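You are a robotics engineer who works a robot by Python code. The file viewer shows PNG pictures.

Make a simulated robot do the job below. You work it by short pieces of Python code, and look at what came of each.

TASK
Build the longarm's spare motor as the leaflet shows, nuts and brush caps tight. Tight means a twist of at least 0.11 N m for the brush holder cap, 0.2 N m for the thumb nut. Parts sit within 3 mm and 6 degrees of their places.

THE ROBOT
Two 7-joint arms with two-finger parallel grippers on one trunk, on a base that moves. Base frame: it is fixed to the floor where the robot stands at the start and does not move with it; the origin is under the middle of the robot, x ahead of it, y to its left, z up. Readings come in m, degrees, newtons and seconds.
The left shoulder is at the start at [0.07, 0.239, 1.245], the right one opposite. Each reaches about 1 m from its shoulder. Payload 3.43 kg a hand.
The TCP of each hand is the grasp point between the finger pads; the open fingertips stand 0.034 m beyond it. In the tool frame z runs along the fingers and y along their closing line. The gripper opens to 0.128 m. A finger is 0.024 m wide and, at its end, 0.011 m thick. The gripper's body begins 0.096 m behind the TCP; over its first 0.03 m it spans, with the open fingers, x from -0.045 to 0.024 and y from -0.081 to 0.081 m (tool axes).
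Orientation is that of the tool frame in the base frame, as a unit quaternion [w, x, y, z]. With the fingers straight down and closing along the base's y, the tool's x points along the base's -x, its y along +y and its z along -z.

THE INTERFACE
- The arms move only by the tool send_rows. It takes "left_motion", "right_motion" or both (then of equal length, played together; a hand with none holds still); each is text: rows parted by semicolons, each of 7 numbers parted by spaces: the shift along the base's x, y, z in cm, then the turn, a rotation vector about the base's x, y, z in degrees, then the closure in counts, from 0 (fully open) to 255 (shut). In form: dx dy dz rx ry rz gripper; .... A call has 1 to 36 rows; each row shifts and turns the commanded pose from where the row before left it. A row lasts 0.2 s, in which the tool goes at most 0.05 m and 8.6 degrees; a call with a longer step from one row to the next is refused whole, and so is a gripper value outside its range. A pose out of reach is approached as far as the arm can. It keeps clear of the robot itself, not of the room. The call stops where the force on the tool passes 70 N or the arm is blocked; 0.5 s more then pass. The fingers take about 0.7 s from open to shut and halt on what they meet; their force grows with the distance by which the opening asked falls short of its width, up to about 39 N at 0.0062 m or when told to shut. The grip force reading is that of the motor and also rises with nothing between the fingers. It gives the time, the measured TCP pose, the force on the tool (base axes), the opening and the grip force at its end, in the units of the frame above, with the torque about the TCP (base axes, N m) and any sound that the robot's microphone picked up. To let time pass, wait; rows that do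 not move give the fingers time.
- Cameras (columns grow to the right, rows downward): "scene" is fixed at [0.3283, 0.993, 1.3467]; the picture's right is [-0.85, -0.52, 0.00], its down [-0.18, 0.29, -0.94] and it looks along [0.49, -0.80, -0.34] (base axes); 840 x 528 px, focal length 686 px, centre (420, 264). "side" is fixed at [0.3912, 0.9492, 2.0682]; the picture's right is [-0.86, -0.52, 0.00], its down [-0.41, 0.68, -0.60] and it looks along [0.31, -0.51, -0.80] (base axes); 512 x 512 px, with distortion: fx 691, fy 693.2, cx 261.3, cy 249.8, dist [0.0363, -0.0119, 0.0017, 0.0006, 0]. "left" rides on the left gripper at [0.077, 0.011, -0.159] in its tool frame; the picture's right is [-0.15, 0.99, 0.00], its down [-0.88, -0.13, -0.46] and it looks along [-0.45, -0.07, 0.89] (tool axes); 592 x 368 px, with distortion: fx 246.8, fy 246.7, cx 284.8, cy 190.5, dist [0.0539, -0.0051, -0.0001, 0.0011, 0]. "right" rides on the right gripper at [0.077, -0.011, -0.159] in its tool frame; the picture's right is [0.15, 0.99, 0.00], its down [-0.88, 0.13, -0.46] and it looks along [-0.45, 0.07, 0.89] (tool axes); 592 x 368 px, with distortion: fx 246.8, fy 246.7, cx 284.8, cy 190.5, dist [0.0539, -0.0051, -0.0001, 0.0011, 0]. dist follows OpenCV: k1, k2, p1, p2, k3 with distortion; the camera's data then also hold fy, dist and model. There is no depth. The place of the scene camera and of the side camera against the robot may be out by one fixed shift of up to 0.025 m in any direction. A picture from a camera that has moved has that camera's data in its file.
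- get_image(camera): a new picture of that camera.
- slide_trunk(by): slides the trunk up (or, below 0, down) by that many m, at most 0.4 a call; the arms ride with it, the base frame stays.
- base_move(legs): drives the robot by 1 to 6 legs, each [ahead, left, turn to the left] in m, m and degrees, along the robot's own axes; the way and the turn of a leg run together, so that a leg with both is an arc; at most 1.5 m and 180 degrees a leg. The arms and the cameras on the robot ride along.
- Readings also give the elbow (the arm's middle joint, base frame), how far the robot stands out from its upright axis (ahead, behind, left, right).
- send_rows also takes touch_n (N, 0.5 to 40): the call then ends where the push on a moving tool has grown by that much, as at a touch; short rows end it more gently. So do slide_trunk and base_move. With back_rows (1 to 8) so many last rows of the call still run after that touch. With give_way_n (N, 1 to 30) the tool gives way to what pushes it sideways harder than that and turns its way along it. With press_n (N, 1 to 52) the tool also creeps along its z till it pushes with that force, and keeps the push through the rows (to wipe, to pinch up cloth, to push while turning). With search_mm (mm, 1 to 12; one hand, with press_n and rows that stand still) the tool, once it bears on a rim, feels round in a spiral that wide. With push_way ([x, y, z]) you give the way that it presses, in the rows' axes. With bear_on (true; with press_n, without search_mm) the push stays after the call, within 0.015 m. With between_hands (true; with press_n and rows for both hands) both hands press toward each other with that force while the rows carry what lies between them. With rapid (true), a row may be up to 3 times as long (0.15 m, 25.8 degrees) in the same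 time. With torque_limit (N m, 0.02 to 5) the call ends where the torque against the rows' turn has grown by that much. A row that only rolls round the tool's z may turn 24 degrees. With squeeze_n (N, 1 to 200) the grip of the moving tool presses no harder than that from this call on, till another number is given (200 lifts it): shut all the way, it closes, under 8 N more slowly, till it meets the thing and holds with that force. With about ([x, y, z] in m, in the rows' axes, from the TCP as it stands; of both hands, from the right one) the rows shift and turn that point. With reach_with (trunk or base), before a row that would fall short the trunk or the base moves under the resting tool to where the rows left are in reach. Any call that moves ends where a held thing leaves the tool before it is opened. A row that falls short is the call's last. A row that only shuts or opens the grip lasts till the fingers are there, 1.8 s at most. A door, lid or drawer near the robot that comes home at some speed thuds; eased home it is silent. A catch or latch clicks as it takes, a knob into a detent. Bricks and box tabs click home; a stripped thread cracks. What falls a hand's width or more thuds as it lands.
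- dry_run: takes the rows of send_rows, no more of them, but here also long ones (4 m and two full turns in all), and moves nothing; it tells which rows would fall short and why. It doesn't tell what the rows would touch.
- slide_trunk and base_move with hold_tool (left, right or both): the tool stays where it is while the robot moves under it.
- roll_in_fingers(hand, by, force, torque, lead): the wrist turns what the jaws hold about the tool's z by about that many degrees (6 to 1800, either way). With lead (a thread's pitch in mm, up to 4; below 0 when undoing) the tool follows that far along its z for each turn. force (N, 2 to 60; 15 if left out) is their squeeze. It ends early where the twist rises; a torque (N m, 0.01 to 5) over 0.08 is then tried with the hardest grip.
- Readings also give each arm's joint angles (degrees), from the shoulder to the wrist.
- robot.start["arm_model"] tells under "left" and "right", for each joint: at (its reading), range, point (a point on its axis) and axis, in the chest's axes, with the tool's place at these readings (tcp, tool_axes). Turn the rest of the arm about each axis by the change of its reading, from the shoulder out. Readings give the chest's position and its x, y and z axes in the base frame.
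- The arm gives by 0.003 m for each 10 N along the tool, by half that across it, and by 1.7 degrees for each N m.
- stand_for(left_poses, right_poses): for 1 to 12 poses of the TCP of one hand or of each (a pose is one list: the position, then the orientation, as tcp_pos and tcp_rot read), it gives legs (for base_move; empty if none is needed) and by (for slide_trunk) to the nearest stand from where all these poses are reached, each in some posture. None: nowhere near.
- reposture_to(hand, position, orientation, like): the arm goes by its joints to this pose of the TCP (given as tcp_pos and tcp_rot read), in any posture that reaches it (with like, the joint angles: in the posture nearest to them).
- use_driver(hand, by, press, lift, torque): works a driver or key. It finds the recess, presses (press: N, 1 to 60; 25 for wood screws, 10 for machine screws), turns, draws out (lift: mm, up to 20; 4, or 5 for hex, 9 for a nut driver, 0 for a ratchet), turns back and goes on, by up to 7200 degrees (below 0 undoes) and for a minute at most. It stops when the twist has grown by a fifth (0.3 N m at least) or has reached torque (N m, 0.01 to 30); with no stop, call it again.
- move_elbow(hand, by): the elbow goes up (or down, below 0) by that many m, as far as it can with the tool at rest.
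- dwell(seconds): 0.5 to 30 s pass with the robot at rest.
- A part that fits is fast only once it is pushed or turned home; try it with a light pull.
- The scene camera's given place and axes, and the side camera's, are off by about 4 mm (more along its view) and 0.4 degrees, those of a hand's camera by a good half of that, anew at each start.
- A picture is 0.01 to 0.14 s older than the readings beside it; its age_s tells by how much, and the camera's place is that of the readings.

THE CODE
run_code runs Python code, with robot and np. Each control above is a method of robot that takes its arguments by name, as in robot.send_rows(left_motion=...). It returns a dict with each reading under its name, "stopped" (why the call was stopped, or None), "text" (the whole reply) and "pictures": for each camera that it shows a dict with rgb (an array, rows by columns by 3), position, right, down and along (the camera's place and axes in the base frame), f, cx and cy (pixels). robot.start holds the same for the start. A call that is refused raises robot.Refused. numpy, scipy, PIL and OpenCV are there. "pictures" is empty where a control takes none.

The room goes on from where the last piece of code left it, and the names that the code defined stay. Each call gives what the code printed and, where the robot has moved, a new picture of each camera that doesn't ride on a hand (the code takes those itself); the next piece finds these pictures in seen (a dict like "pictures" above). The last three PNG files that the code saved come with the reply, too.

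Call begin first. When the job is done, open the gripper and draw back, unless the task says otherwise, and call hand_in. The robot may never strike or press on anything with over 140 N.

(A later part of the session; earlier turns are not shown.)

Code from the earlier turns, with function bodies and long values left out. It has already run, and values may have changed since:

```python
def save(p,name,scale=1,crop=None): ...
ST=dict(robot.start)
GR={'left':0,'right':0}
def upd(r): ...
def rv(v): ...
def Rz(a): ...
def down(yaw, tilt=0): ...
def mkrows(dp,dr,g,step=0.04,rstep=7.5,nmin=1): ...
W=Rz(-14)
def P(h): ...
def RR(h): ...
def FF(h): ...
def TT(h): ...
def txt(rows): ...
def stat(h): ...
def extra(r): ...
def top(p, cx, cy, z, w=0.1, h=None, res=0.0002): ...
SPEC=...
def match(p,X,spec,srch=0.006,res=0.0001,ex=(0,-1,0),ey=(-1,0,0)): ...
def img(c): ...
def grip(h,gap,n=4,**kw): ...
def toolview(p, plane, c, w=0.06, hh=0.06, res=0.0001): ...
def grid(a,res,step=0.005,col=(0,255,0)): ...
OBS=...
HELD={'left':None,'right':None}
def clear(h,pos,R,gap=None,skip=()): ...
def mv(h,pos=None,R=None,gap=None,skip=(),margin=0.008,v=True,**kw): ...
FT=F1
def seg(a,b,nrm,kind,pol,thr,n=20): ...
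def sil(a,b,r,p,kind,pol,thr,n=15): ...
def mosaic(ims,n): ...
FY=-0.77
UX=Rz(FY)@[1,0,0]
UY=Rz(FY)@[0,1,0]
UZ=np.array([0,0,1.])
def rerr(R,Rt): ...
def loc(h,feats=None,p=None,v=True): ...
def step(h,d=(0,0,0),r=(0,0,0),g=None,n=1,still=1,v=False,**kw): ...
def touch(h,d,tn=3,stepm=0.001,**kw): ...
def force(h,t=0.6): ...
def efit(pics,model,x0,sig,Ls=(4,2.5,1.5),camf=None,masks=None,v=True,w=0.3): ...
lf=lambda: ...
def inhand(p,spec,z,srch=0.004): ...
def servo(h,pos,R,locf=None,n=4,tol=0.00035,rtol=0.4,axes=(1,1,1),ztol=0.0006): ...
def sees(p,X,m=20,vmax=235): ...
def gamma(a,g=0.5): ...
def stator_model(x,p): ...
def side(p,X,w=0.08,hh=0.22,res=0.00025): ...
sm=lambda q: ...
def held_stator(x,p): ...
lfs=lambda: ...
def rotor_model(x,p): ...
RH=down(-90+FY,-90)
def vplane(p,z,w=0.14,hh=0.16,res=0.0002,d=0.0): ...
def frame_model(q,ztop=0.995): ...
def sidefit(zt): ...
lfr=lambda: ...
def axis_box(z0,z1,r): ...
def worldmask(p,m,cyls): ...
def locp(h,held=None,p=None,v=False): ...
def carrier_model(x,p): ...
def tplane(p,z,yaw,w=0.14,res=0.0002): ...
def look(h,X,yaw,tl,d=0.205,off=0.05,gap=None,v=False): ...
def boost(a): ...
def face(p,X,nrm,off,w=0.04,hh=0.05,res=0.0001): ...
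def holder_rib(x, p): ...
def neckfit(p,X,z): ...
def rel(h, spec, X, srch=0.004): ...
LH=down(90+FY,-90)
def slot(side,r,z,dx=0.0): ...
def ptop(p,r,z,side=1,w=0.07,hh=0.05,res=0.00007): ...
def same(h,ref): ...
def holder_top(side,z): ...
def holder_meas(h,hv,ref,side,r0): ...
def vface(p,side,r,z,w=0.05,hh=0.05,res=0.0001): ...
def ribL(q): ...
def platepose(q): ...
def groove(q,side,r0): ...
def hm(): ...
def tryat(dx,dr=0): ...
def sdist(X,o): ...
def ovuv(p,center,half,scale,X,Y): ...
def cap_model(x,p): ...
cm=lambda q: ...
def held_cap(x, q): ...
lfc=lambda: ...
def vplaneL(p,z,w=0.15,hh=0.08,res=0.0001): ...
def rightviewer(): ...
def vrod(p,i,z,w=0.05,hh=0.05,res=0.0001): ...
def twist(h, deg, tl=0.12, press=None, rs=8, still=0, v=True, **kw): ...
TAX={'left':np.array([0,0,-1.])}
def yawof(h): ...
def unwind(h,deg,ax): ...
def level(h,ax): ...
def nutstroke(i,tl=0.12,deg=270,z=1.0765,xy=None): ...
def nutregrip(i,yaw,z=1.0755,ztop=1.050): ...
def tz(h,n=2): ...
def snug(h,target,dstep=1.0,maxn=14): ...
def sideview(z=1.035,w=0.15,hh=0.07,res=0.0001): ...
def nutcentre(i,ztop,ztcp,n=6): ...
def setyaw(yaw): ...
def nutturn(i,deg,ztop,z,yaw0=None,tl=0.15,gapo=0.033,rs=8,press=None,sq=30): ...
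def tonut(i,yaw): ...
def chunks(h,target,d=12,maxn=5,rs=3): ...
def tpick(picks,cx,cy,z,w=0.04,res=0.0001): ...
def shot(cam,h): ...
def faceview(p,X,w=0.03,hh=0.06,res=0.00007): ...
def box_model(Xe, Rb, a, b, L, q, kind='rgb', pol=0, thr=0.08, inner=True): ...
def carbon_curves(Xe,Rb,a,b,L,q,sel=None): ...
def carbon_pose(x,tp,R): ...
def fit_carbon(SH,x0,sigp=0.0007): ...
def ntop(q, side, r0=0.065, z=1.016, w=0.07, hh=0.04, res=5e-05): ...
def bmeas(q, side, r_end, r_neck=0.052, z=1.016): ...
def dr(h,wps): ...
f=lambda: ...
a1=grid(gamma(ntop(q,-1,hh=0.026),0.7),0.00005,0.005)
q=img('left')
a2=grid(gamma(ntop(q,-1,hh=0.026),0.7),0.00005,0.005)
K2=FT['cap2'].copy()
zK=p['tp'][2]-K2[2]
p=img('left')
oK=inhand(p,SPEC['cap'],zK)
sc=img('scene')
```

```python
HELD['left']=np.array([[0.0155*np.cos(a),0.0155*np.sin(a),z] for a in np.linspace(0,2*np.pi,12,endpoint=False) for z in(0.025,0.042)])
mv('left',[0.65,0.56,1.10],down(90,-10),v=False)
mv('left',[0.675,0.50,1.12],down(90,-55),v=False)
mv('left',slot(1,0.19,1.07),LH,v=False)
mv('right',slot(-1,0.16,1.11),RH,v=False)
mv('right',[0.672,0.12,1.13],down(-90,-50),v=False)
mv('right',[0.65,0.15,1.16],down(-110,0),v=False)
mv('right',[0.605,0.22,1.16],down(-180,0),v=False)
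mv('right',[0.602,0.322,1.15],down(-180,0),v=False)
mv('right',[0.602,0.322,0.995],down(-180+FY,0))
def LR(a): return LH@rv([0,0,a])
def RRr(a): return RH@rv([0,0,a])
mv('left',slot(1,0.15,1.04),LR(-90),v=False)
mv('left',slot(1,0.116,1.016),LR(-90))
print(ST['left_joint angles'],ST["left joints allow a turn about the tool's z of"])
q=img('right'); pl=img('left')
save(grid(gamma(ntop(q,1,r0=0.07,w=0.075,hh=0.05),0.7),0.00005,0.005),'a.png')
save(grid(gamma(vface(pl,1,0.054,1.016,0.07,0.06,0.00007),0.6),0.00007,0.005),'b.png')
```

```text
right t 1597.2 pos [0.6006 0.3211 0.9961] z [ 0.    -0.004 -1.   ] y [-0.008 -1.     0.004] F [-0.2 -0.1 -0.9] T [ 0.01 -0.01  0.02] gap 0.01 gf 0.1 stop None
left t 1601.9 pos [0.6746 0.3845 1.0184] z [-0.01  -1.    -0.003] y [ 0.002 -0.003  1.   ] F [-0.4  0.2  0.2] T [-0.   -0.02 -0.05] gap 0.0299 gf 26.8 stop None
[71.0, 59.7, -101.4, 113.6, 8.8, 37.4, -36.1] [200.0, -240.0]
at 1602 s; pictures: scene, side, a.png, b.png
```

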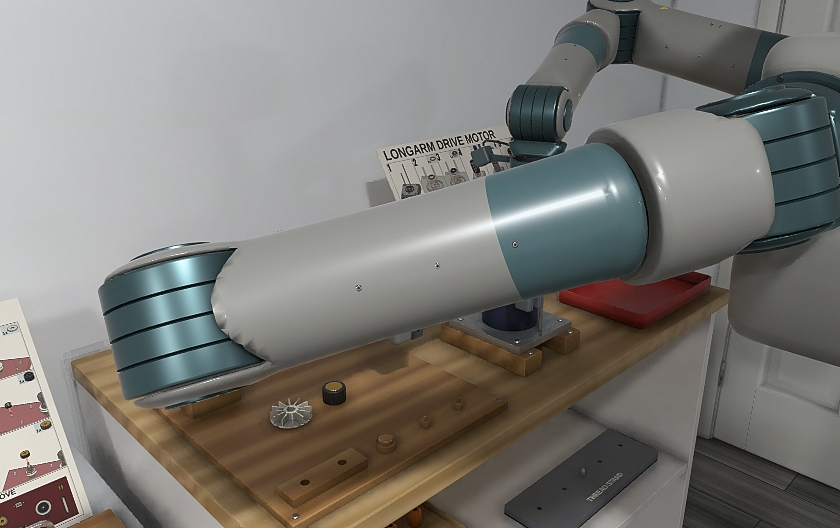

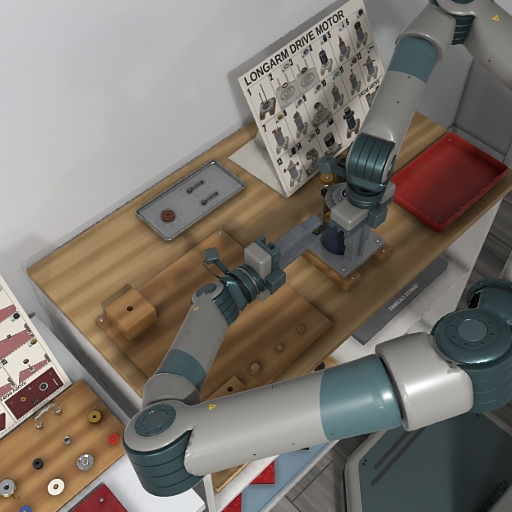

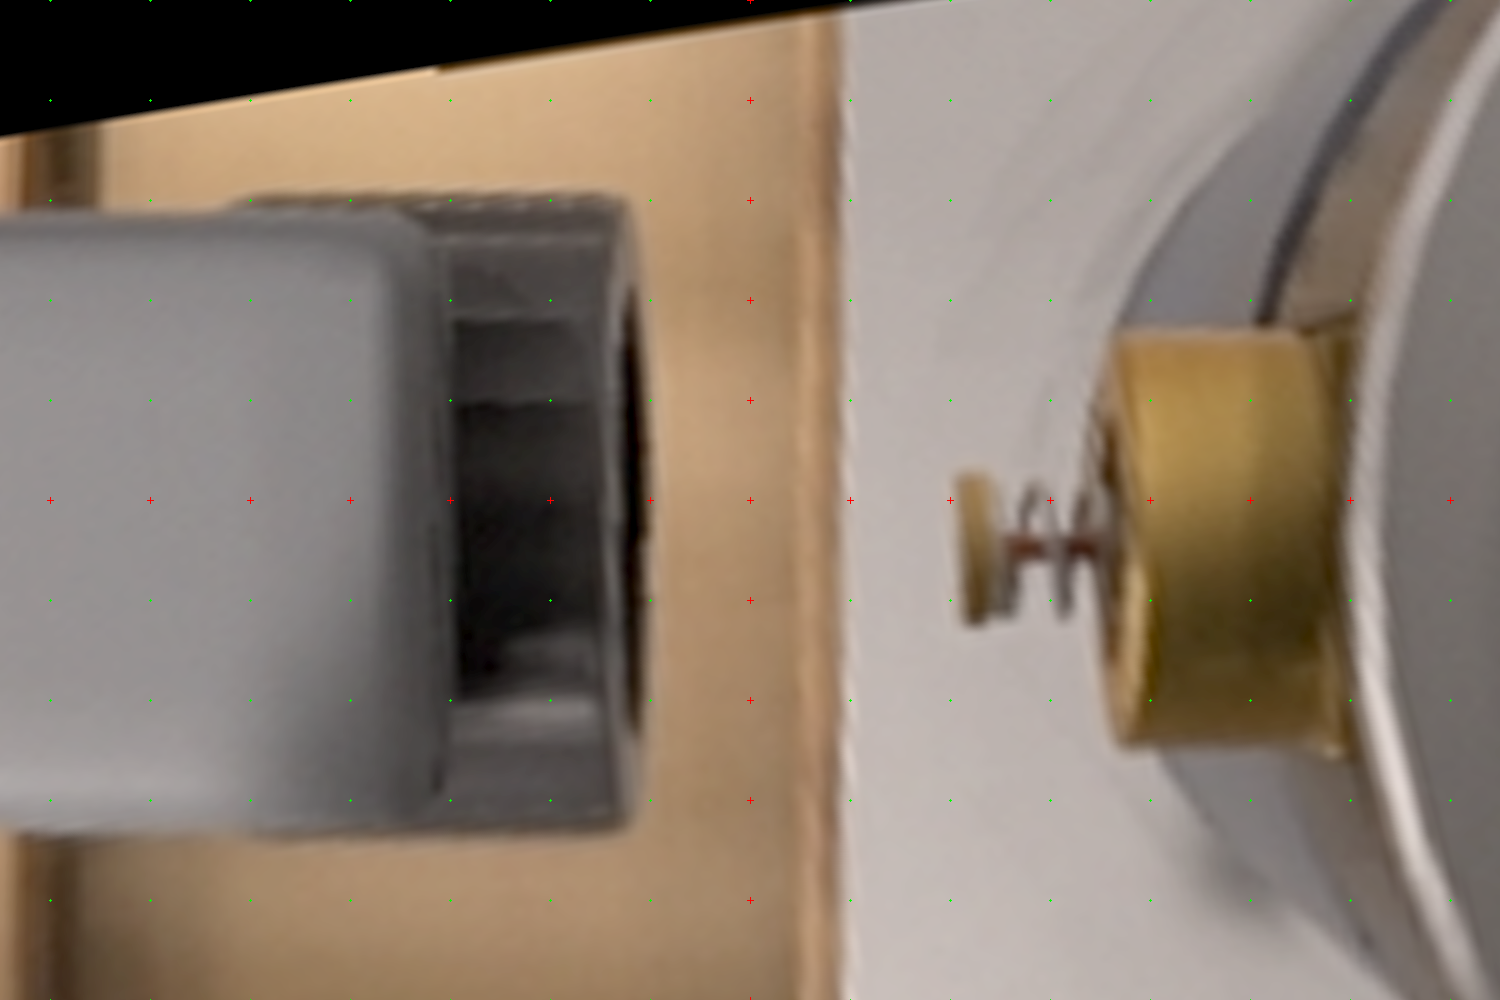

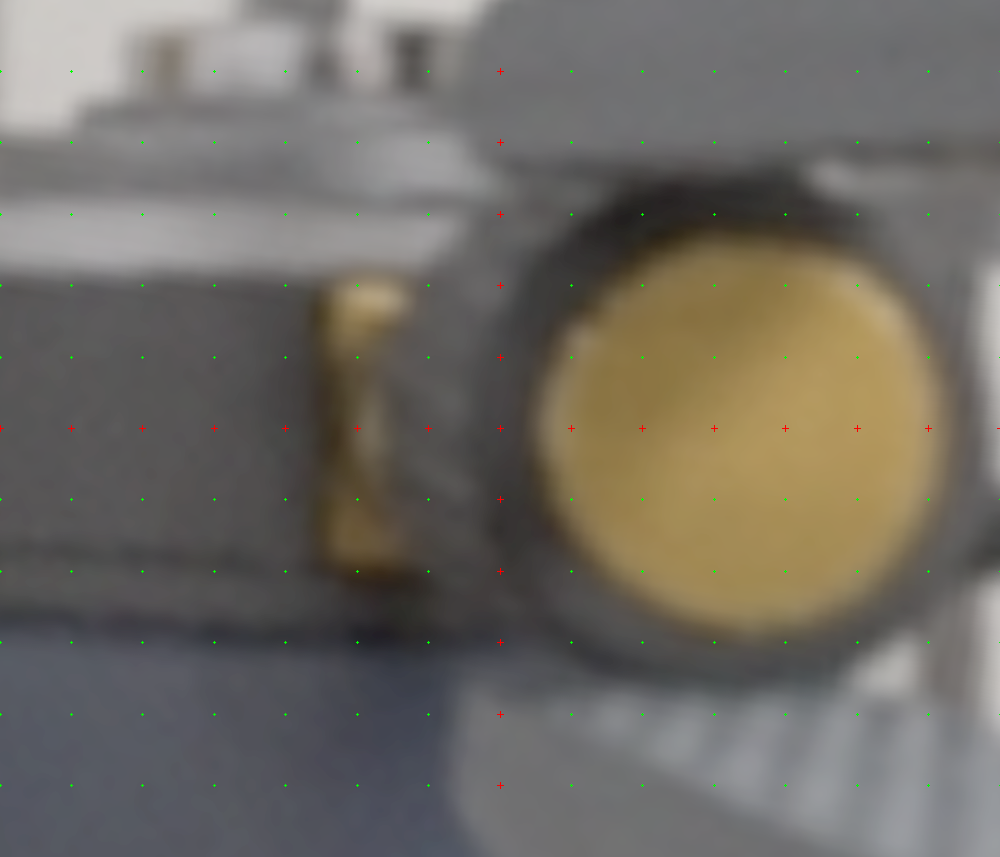

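```python
def kmeas(h,hv,side,r_end,r_neck,v=True):
    q=img(hv); p=img(h); o=UY*side
    def m(x,pp):
        n=slot(side,r_neck,1.016,x[0]); c=slot(side,r_end,1.016,x[2])
        return sil(n-o*0.0015,n-o*0.007,x[1],pp,'brass',1,0.03,8)+sil(c+o*0.002,c+o*0.007,x[3],pp,'rgb',0,0.05,8)
    x=efit([q],m,[-0.001,0.0104,-0.0005,0.0157],[.002,.0003,.002,.0004],Ls=(5,2.5,1.2),v=False)
    sx=np.sign((p['position']-slot(side,0,0))@UX)
    def m2(y,pp):
        b=slot(side,r_neck-0.010,y[0]); return [seg(b+UX*sx*0.0065+UZ*s*y[1],b+UX*sx*0.0095+UZ*s*y[1],UZ*s,'brass',1,0.02,5) for s in(1,-1)]
    y=efit([p],m2,[1.0155,0.0102],[.002,.0004],Ls=(3,2,1.2),masks=[np.zeros((368,592),np.uint8)],v=False)
    ce=p['tp']+p['tR']@np.array([OK[h][0],OK[h][1],0.0418])
    d=np.array([x[0]-x[2],y[0]-ce[2]])
    if v: print('neck dx %.2f R %.2f cap dx %.2f R %.2f | holder z %.4f hw %.2f cap z %.4f | move x,z mm'%(*(x*1000),y[0],y[1]*1000,ce[2]),(d*1000).round(2),'rot',rerr(p['tR'],RR(h)).round(2),'z axis',p['tR'][:,2])
    return d,q,p
OK={'left':oK}
step('left',-UX*0.0011-UZ*0.0025,n=2,still=2)
for k in range(4):
    d,q,pl=kmeas('left','right',1,0.076,0.0515)
    if np.abs(d).max()<0.0004: break
    step('left',(UX*d[0]+UZ*d[1])*0.75,still=2)
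save(grid(gamma(ntop(q,1,r0=0.07,w=0.075,hh=0.04,res=0.00007),0.7),0.00007,0.005),'a.png')
save(grid(gamma(vface(pl,1,0.054,1.016,0.07,0.05,0.00007),0.6),0.00007,0.005),'b.png')
```

```text
neck dx -1.76 R 10.32 cap dx -1.54 R 15.69 | holder z 1.0158 hw 10.43 cap z 1.0163 | move x,z mm [-0.22 -0.42] rot [ 0.03  0.01 -0.05] z axis [-0.0088 -1.     -0.0021]
neck dx -1.77 R 10.32 cap dx -1.55 R 15.67 | holder z 1.0160 hw 10.33 cap z 1.0163 | move x,z mm [-0.22 -0.33] rot [ 0.02  0.04 -0.09] z axis [-0.0095 -1.     -0.0021]
at 1604 s; pictures: scene, side, a.png, b.png
```

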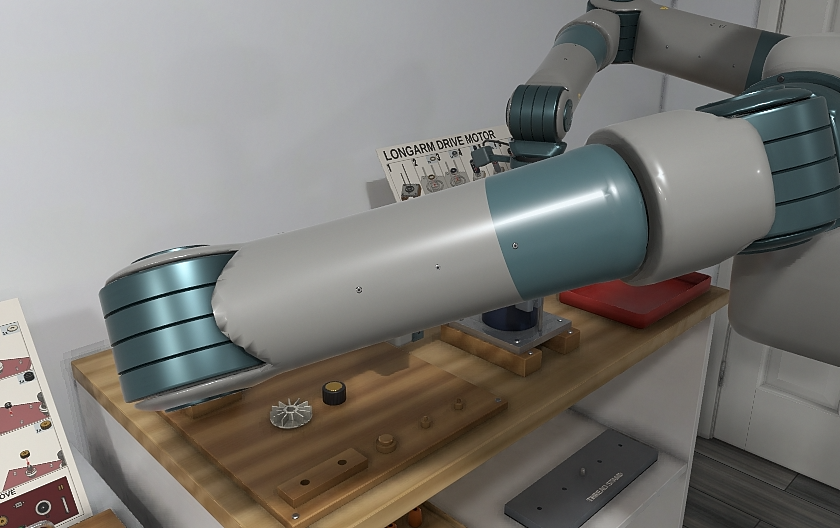

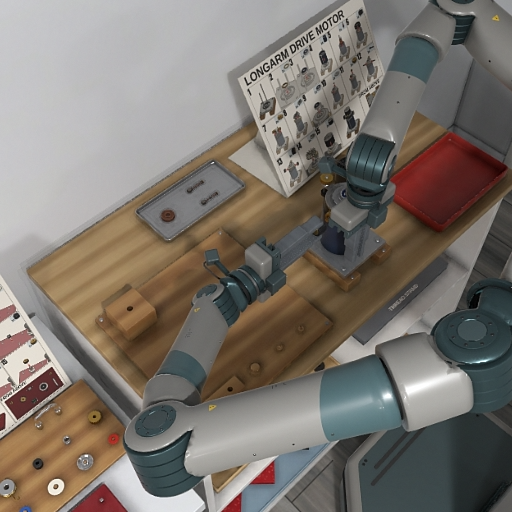

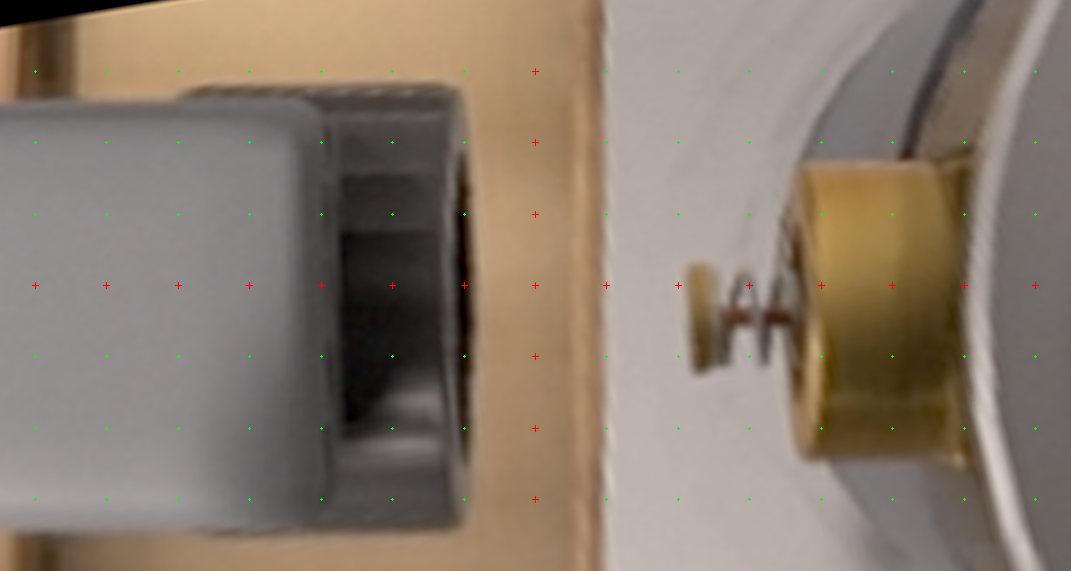

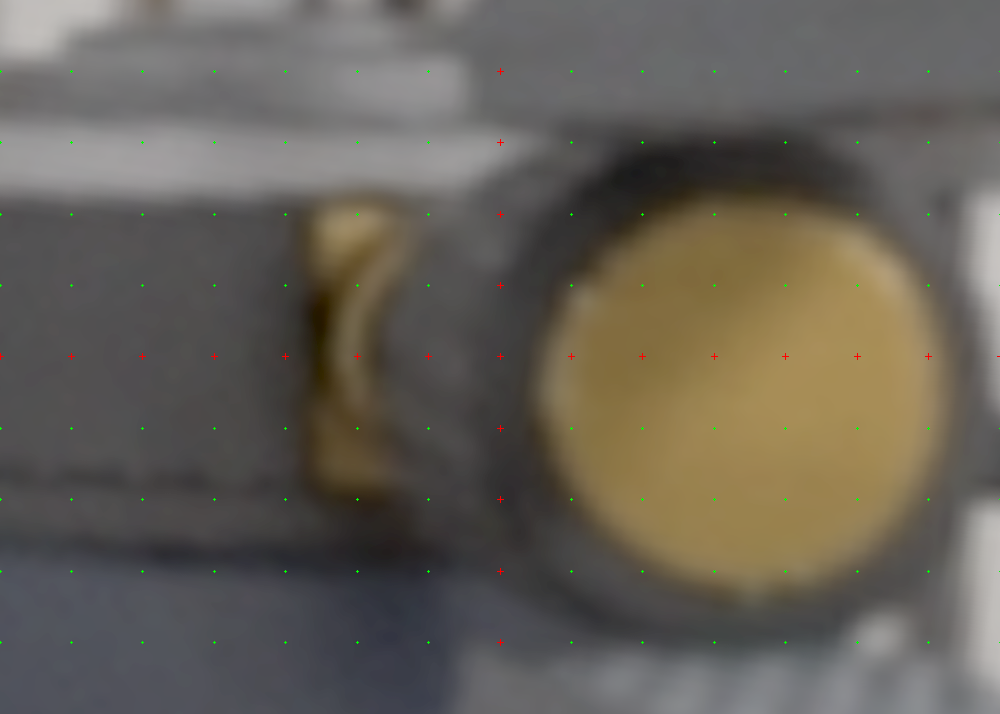

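```python
step('left',-UY*0.021-UX*0.0002-UZ*0.0002,n=8,still=2)
q=img('right'); a1=grid(gamma(ntop(q,1,r0=0.06,w=0.06,hh=0.04,res=0.00007),0.7),0.00007,0.005); print(force('left'))
touch('left',-UY*0.014,5,0.0005); print(force('left'))
q=img('right'); a2=grid(gamma(ntop(q,1,r0=0.06,w=0.06,hh=0.04,res=0.00007),0.7),0.00007,0.005)
save(mosaic([a1,a2],2),'a.png')
```

```text
(array([-0.097 , -0.0242,  0.2   ]), array([-0.0073,  0.0291, -0.01  ]))
   >> stopped in row 24 (left hand): the force on the tool changed by as much as was asked; the commanded pose now lies on the row's line, as far along as the tool got
left t 1611.5 pos [0.6735 0.356  1.0158] z [-0.011 -1.    -0.001] y [ 0.003 -0.001  1.   ] F [0.6 1.8 1.7] T [-0.03 -0.01  0.  ] gap 0.0299 gf 26.9 stop stopped in row 24 (left hand): the force on the tool changed by as much as was asked; the commanded pose now lies on the row's line, as far along as the tool got
(array([2.2803, 0.7747, 1.6   ]), array([-0.1213, -0.0096,  0.06  ]))
at 1612 s; pictures: scene, side, a.png
```

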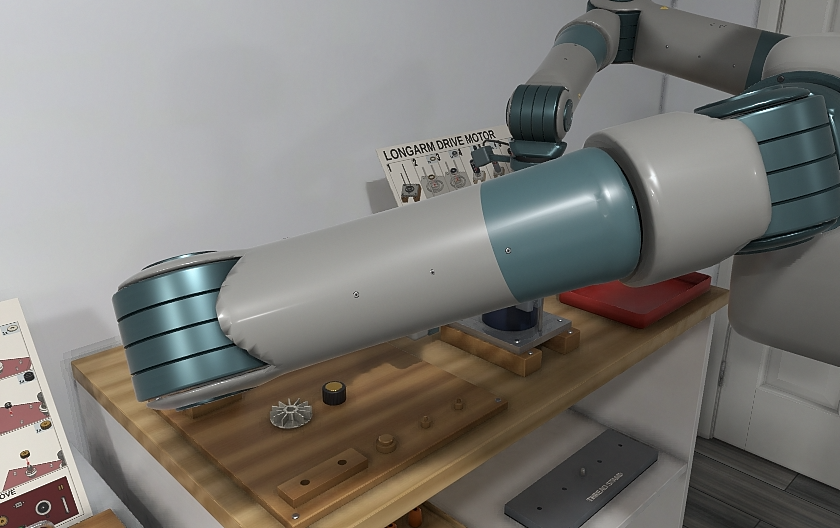

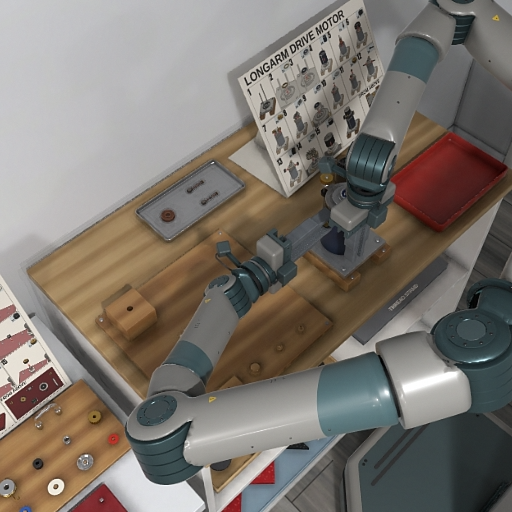

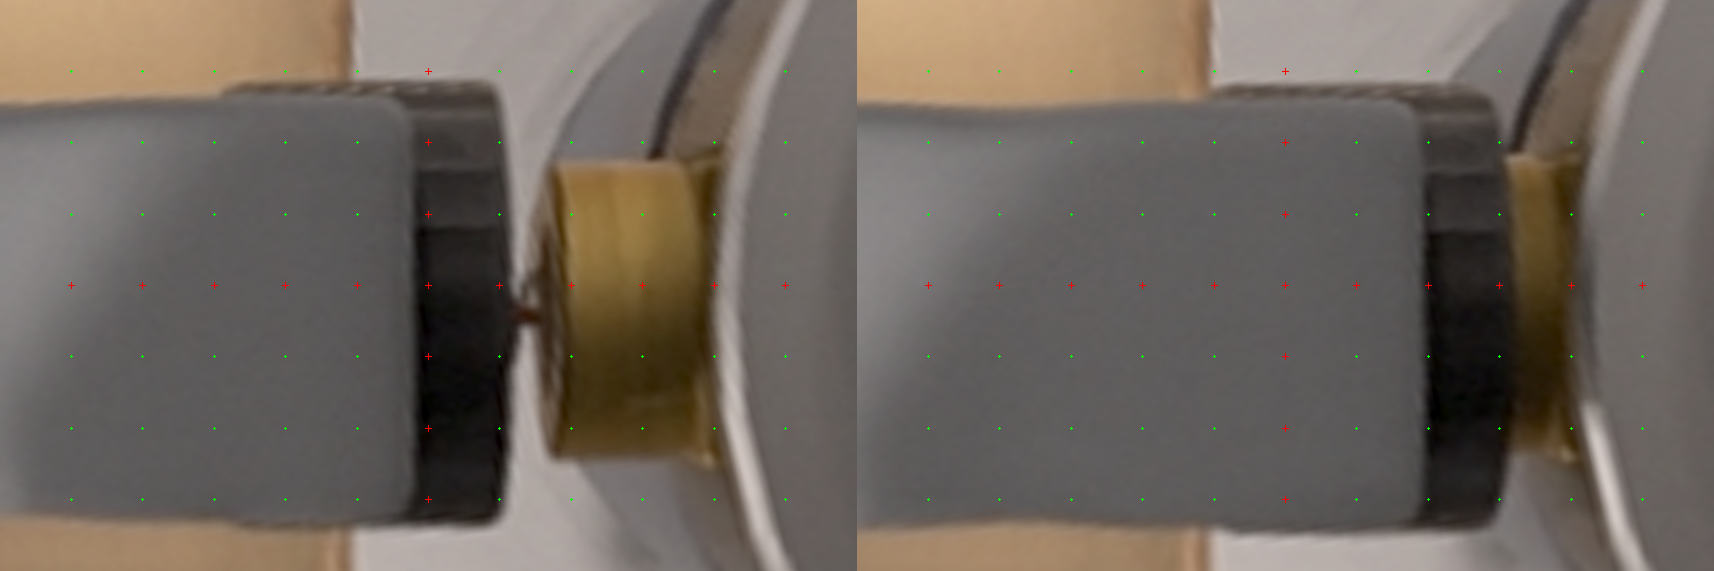

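```python
TAX['left']=-UY.copy(); TAX['right']=UY.copy()
def rollof(h):
    Rr=(LH if h=='left' else RH).T@RR(h); return np.degrees(np.arctan2(Rr[1,0],Rr[0,0]))
step('left',UX*0.0003+UZ*0.0003,still=1)
print(robot.dry_run(left_motion=txt(mkrows(np.zeros(3),TAX['left']*180,GR['left'])))['text'])
for a in(-120,-60,0,45,90): print(a,sorted([(round(v,4),k) for k,v in clear('left',P('left')-UY*0.004,LR(a),0.04,('neckL',)).items()])[:3])
a,r=twist('left',170,tl=0.09,press=4,rs=5); totK=a; print(rollof('left'),ST['left_joint angles'])
q=img('right'); a2=grid(gamma(ntop(q,1,r0=0.06,w=0.06,hh=0.04,res=0.00007),0.7),0.00007,0.005); save(a2,'a.png')
```

```text
every row is in reach
-120 [(-0.0026, 'stator'), (0.0104, 'boss'), (0.0224, 'comm')]
-60 [(-0.0026, 'stator'), (0.0104, 'boss'), (0.0224, 'comm')]
0 [(-0.0026, 'stator'), (0.0104, 'boss'), (0.0224, 'comm')]
45 [(-0.0025, 'stator'), (0.0105, 'boss'), (0.0225, 'comm')]
90 [(-0.0026, 'stator'), (0.0104, 'boss'), (0.0224, 'comm')]
 turned 169.6 adv mm 0.95 pos [0.6729 0.355  1.0159] F [-0.1  4.   0.7] Tz -0.038 gap 0.0299 q7 -160.8
79.64701569007589 [32.1, 49.7, -48.3, 114.2, -40.6, 41.9, -160.8]
at 1620 s; pictures: scene, side, a.png
```

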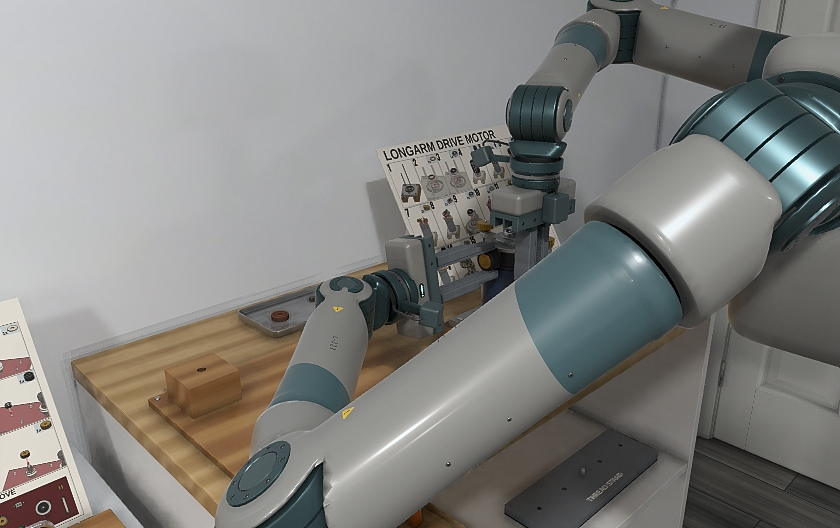

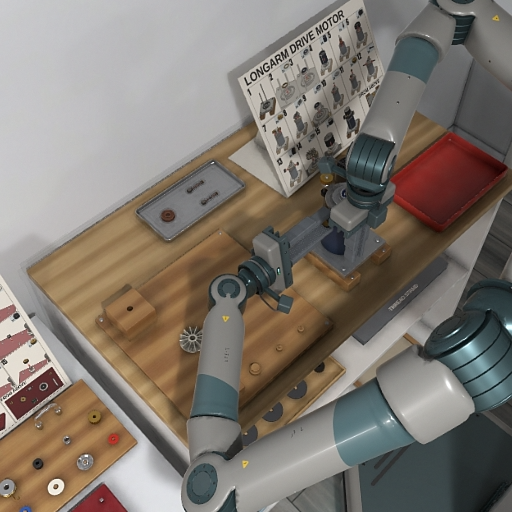

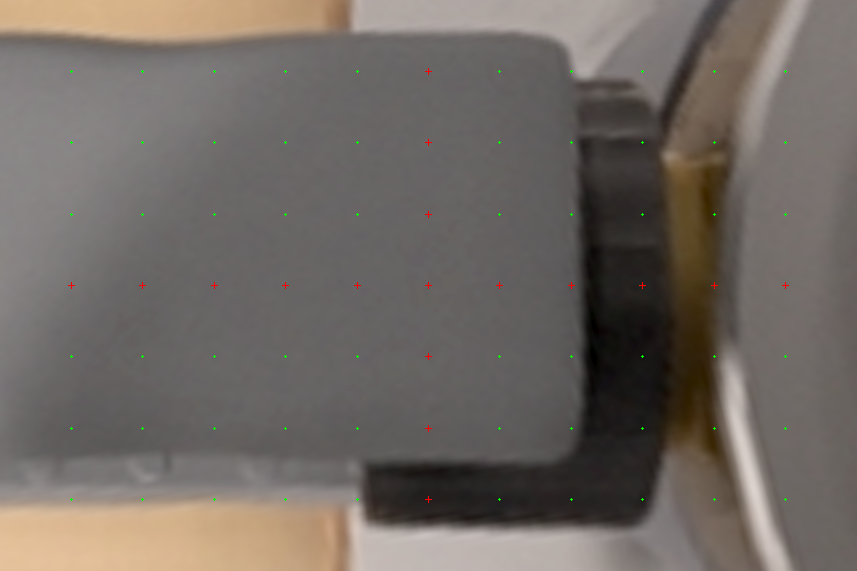

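```python
print('elbow',W.T@np.array(ST['left_elbow']),'wrist',P('left')-RR('left')[:,2]*0.236)
p0=P('left'); step('left',UY*0.0022,n=4,still=2); print(force('left'),P('left')-p0)
q=img('right'); a2=grid(gamma(ntop(q,1,r0=0.06,w=0.06,hh=0.04,res=0.00007),0.7),0.00007,0.005); save(a2,'a.png')
```

```text
elbow [0.431  0.8253 0.9986] wrist [0.6759 0.591  1.0148]
(array([-0.5099, -0.8486,  0.2   ]), array([-0.0218,  0.0049,  0.02  ])) [-0.0001  0.0018  0.0006]
at 1622 s; pictures: scene, side, a.png
```

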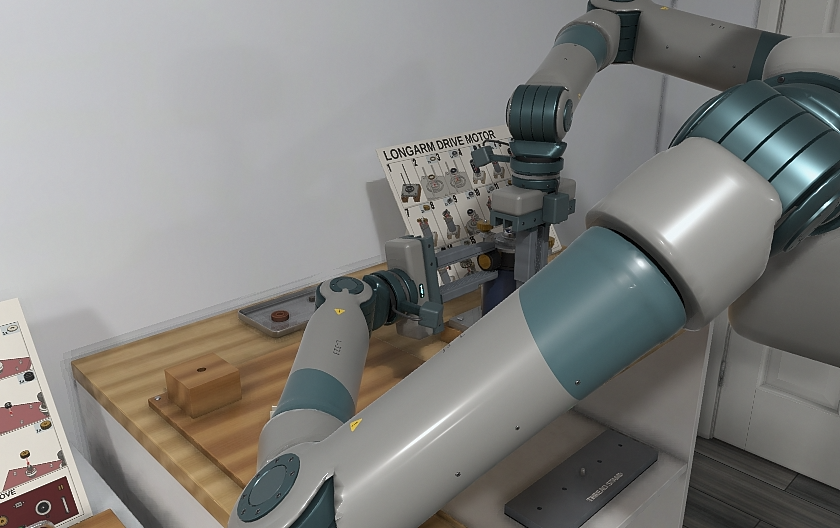

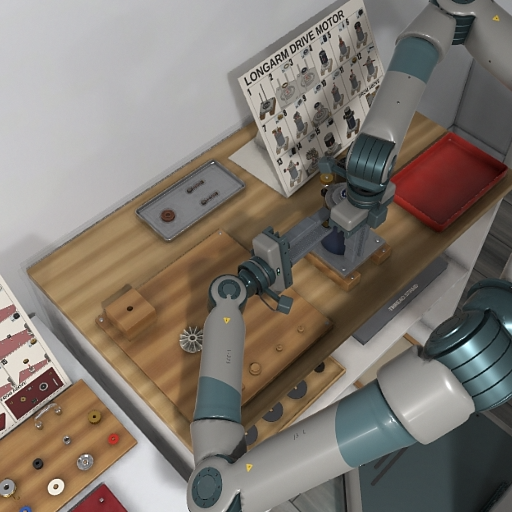

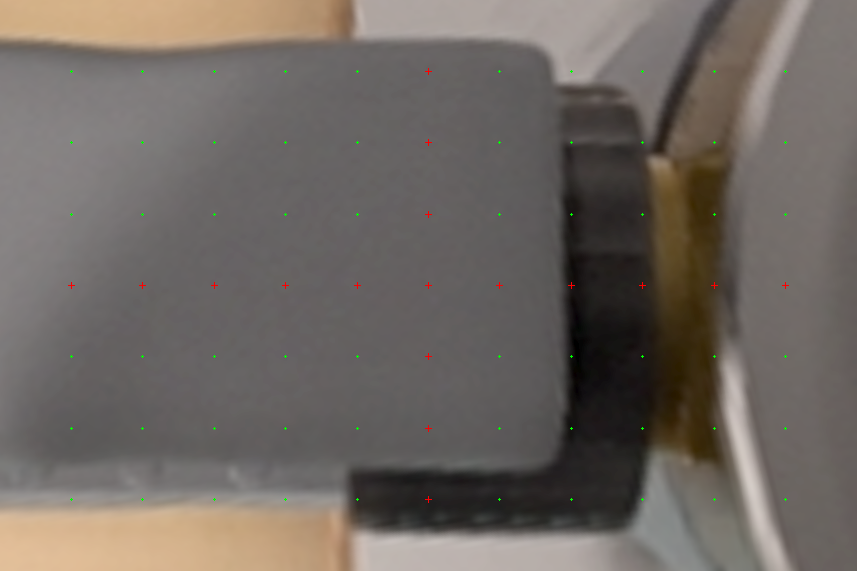

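```python
def setroll(h,a):
    d=a-rollof(h)
    if abs(d)>1: unwind(h,abs(d),TAX[h]*np.sign(-d))
def capcentre(h,side,X,n=6):
    # X: centre of the cap's brass face (only the sideways error is taken)
    R0=(LH if h=='left' else RH)
    def f():
        p=img(h); ex=-p['tR'][:,1]; ey=p['tR'][:,0]; Xc=p['tp']+p['tR'][:,2]*ZK[h]
        Y,s=match(p,Xc,SPEC['cap'],0.005,ex=ex,ey=ey); assert Y is not None and s>0.7,s
        return p,Y-Xc,s
    for k in range(n+1):
        p,d,s=f(); r=rerr(p['tR'],R0@rv([0,0,rollof(h)]))
        ok=np.linalg.norm(d)<0.00045 and np.linalg.norm(r)<0.5
        if k==0 or ok or k==n: print('  centre',k,(d*1000).round(2),r.round(2),round(s,2))
        if ok or k==n: return p
        step(h,d*(1 if np.linalg.norm(d)>0.0015 else 0.7),r*0.7 if np.linalg.norm(r)>0.35 else (0,0,0),still=2)
def kview(hv,side): return grid(gamma(ntop(img(hv),side,r0=0.06,w=0.05,hh=0.04,res=0.00007),0.7),0.00007,0.005)
ZK={'left':0.0212}
step('left',-UY*0.0012,n=2,still=1)
grip('left',0.040,n=4); HELD['left']=None
setroll('left',0); print('elbow',W.T@np.array(ST['left_elbow']),P('left'))
a1=kview('right',1)
setroll('left',-120); print('elbow',W.T@np.array(ST['left_elbow']),P('left'))
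p=capcentre('left',1,None); print(P('left'))
a2=kview('right',1); save(mosaic([a1,a2],2),'a.png')
```

```text
elbow [0.4538 0.8427 1.0484] [0.673  0.3553 1.0154]
elbow [0.4972 0.8553 1.1338] [0.6732 0.3556 1.0154]
  centre 0 [-0.38  0.    1.14] [-0.13 -0.01 -0.29] 0.97
  centre 1 [-0.09  0.    0.05] [-0.24 -0.04 -0.35] 0.97
[0.6725 0.354  1.0167]
at 1631 s; pictures: scene, side, a.png
```

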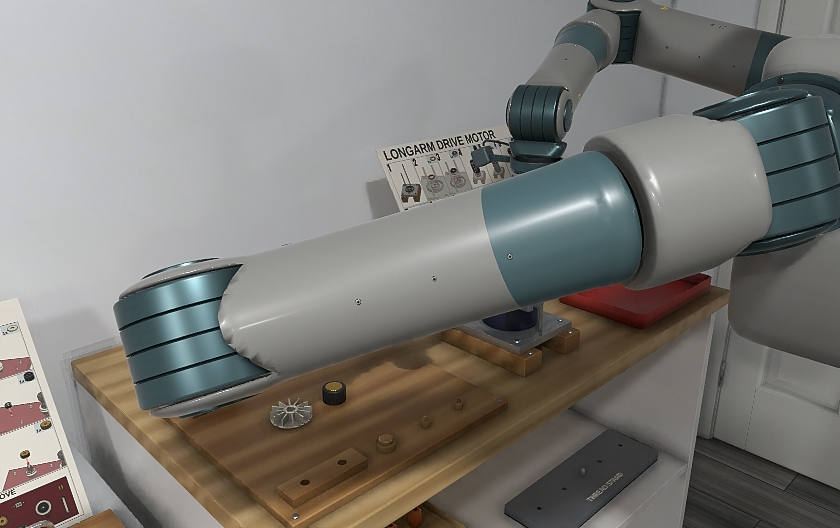

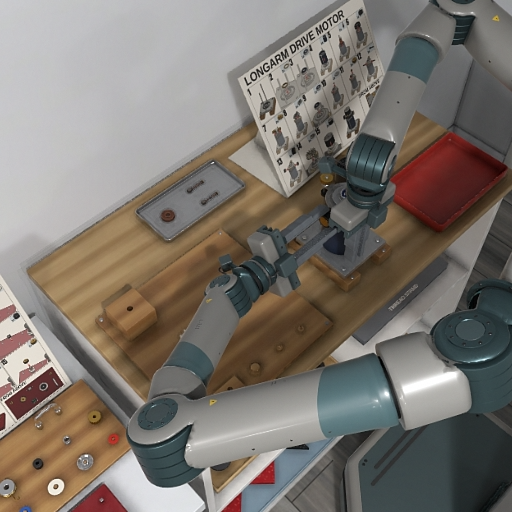

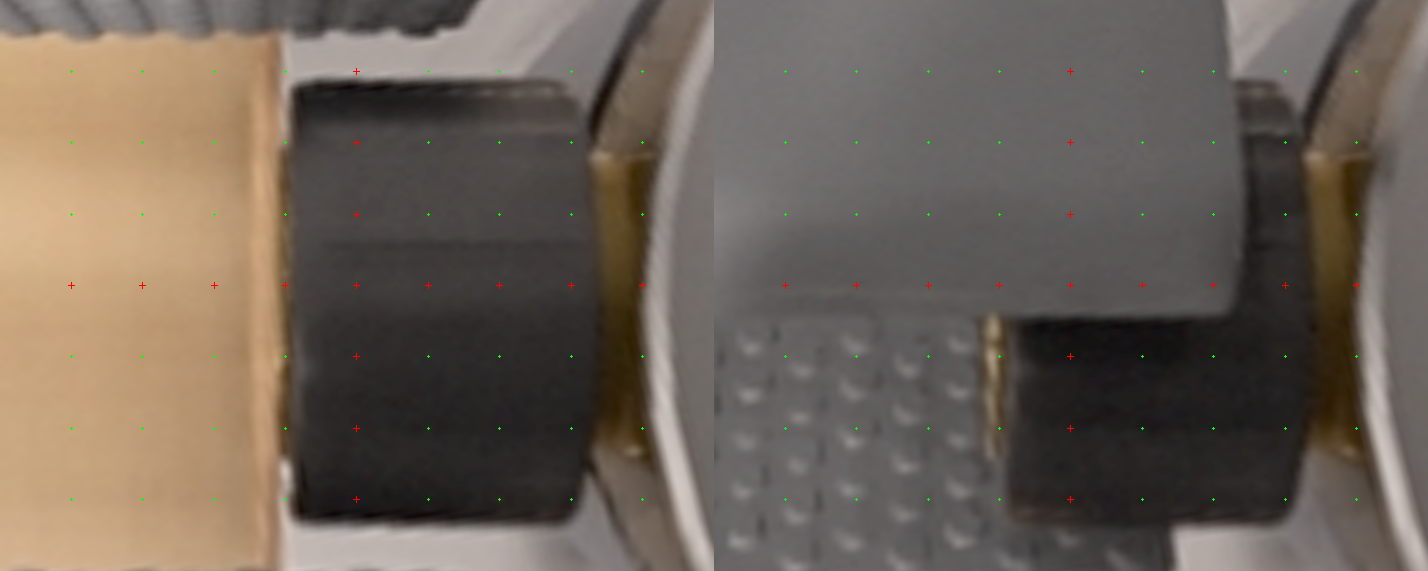

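```python
def capstroke(h,hv,side,a0,deg,tl=0.09,first=False,rs=5,sq=30,press=3):
    if not first:
        grip(h,0.040,n=3); setroll(h,a0); capcentre(h,side,None)
    grip(h,0,n=5,squeeze_n=sq)
    a,r=twist(h,deg,tl=tl,press=press,rs=rs); print('   elbow z %.3f'%ST[h+'_elbow'][2])
    return a,r,kview(hv,side)
ims=[]
for k in range(4):
    a,r,im=capstroke('left','right',1,-120,150,first=(k==0)); totK+=a; ims.append(im)
    if r['stopped']: break
print(totK); save(mosaic(ims,2) if len(ims)%2==0 else mosaic(ims,len(ims)),'a.png')
```

```text
turned 149.7 adv mm 0.08 pos [0.6723 0.3542 1.0155] F [ 1.2  1.6 -0.2] Tz -0.028 gap 0.03 q7 -114.1
   elbow z 1.015
  centre 0 [-1.1   0.01  0.29] [-0.16  0.01 -0.38] 0.97
  centre 6 [-0.85  0.01  0.73] [-0.13  0.05  0.23] 0.97
 turned 149.7 adv mm 0.69 pos [0.6727 0.3515 1.0153] F [ 1.1  2.4 -0.3] Tz -0.022 gap 0.0296 q7 -110.7
   elbow z 1.005
  centre 0 [-1.    0.01  0.46] [-0.17  0.04  0.08] 0.97
  centre 1 [ 0.15 -0.    0.26] [-0.16 -0.03  0.1 ] 0.97
 turned 149.9 adv mm 0.68 pos [0.6738 0.3502 1.0146] F [ 4.   3.1 -0.3] Tz -0.042 gap 0.0301 q7 -108.0
   elbow z 0.995
  centre 0 [-1.36  0.03  1.24] [-0.05 -0.02  0.37] 0.97
  centre 6 [ 0.21 -0.   -0.24] [-0.03 -0.02  0.32] 0.97
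   >> stopped in row 19 (left hand): the torque grew by the amount asked; the commanded pose is now the measured one
 turned 87.6 adv mm -0.18 pos [0.6715 0.3486 1.015 ] F [1.9 2.2 0.1] Tz 0.074 gap 0.0301 q7 -56.2
   elbow z 1.035
706.558152430889
at 1687 s; pictures: scene, side, a.png
```

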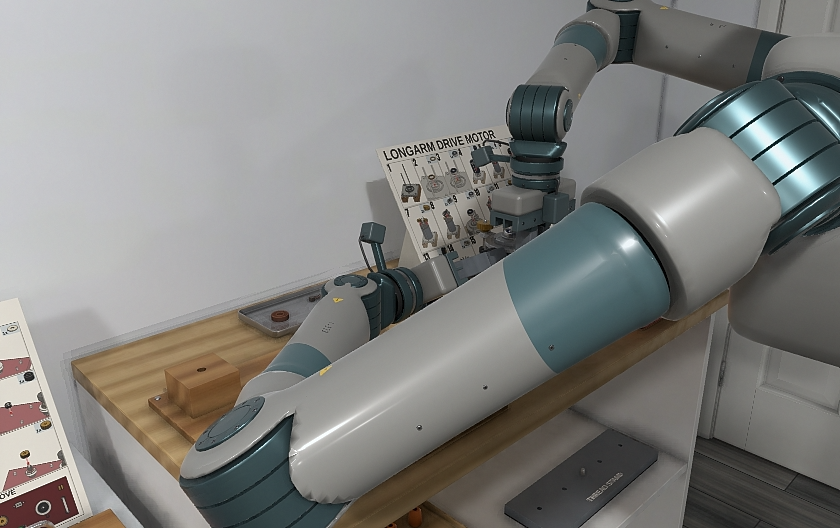

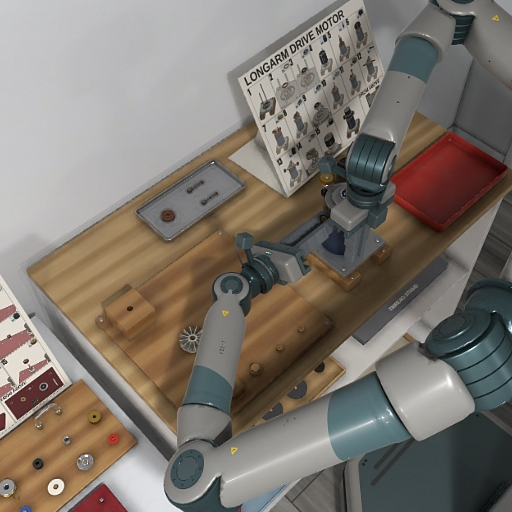

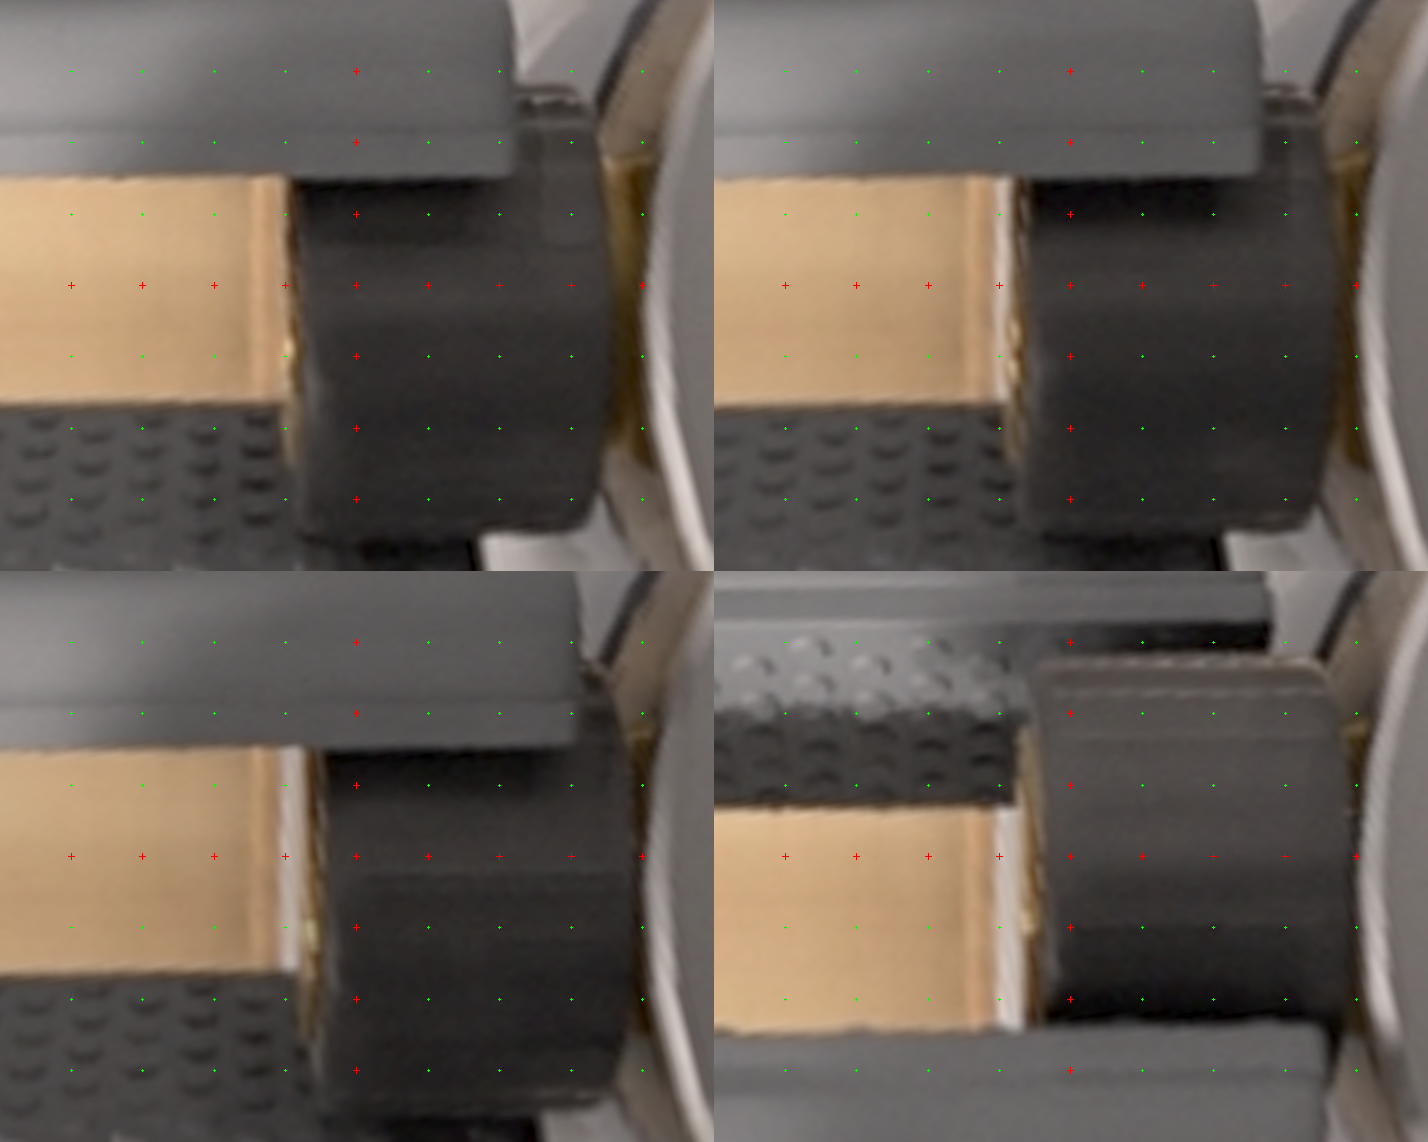

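```python
grip('left',0.040,n=3); step('left',UY*0.005,n=2,still=1)
r=upd(robot.move_elbow(hand='left',by=0.08)); extra(r); print(ST['left_elbow'],P('left'))
setroll('left',-90)
ZK['left']=float((P('left')-slot(1,0.0635,1.016))@UY); print('face at tool z',ZK['left'])
p=capcentre('left',1,None)
grip('left',0,n=5,squeeze_n=30); print(force('left'))
def chunks(h,target,d=12,maxn=5,rs=3):
    tot=0
    for k in range(maxn):
        a,r=twist(h,d,tl=None,rs=rs,v=False); t=-TT(h)@RR(h)[:,2]; tot+=a; t2=tz(h,1)
        print('  +%.1f twist %.3f then %.3f'%(a,t,t2),'F',FF(h).round(1),'gap',ST[h+'_finger_gap'])
        if t>target: break
    return tot
totK+=chunks('left',0.15,d=2,maxn=10,rs=1)
save(kview('right',1),'a.png')
```

```text
[0.6792, 0.7129, 1.1128] [0.6698 0.3525 1.0142]
face at tool z 0.020612245971630163
  centre 0 [ 2.61 -0.05  1.08] [-0.5   0.04  0.22] 0.95
  centre 2 [ 0.1 -0.  -0.3] [-0.07  0.05 -0.13] 0.96
(array([-0.7999,  0.7281,  0.6   ]), array([ 0.0582,  0.0145, -0.02  ]))
  +1.8 twist 0.010 then 0.080 F [2.2 1.1 0.1] gap 0.0297
  +1.9 twist 0.121 then 0.158 F [ 4.5 -0.6  0.7] gap 0.0297
  +1.7 twist 0.146 then 0.148 F [1.  0.7 0. ] gap 0.0297
  +2.1 twist 0.169 then 0.078 F [0.6 0.6 0.6] gap 0.0297
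at 1700 s; pictures: scene, side, a.png
```

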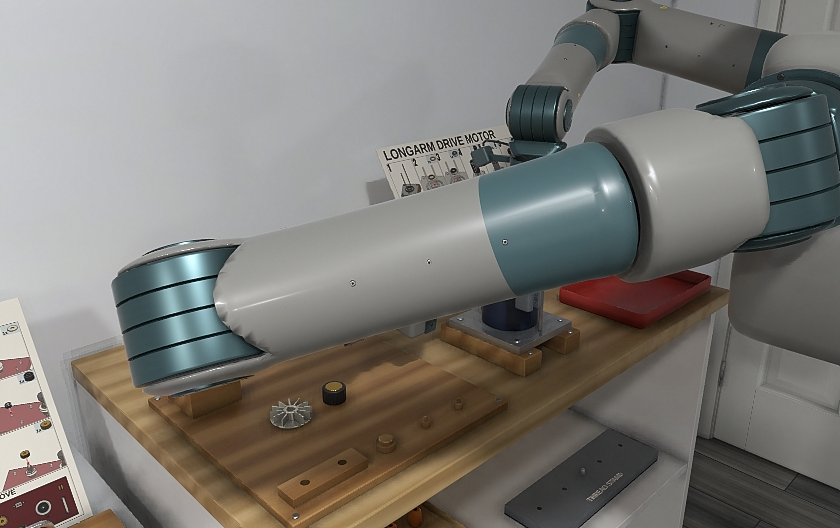

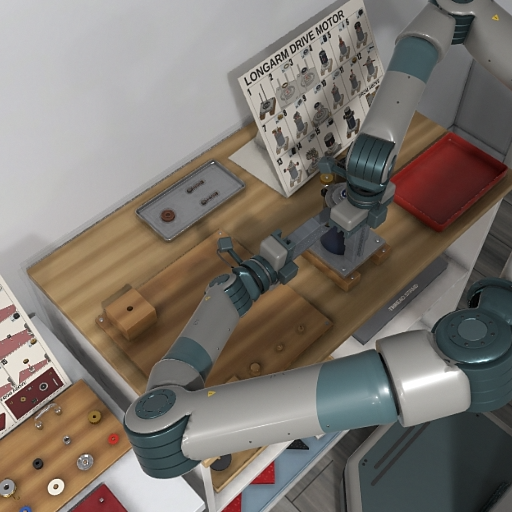

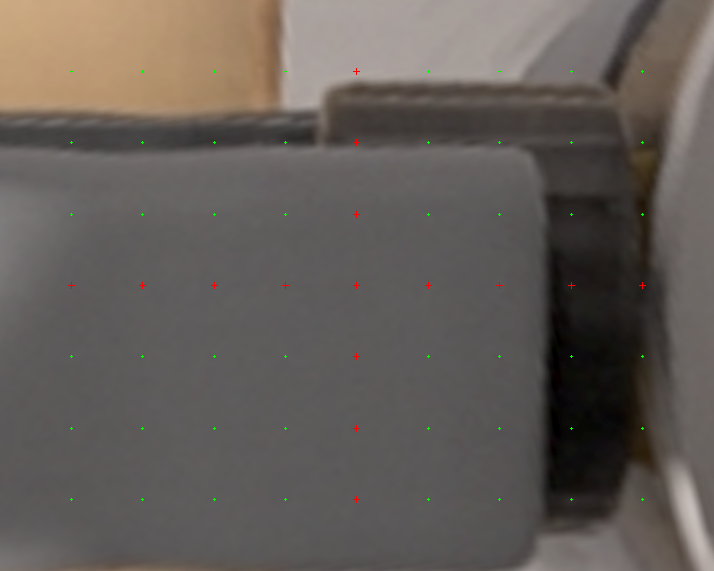

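```python
totK+=chunks('left',0.21,d=3,maxn=6,rs=1.5); print(totK)
save(kview('right',1),'a.png')
```

```text
+2.9 twist 0.189 then 0.177 F [ 1.2  0.3 -0.8] gap 0.0297
  +3.1 twist 0.202 then 0.233 F [0.3 1.2 0. ] gap 0.0297
  +3.1 twist 0.237 then 0.180 F [1.2 0.9 2.7] gap 0.0297
723.1159844607088
at 1705 s; pictures: scene, side, a.png
```

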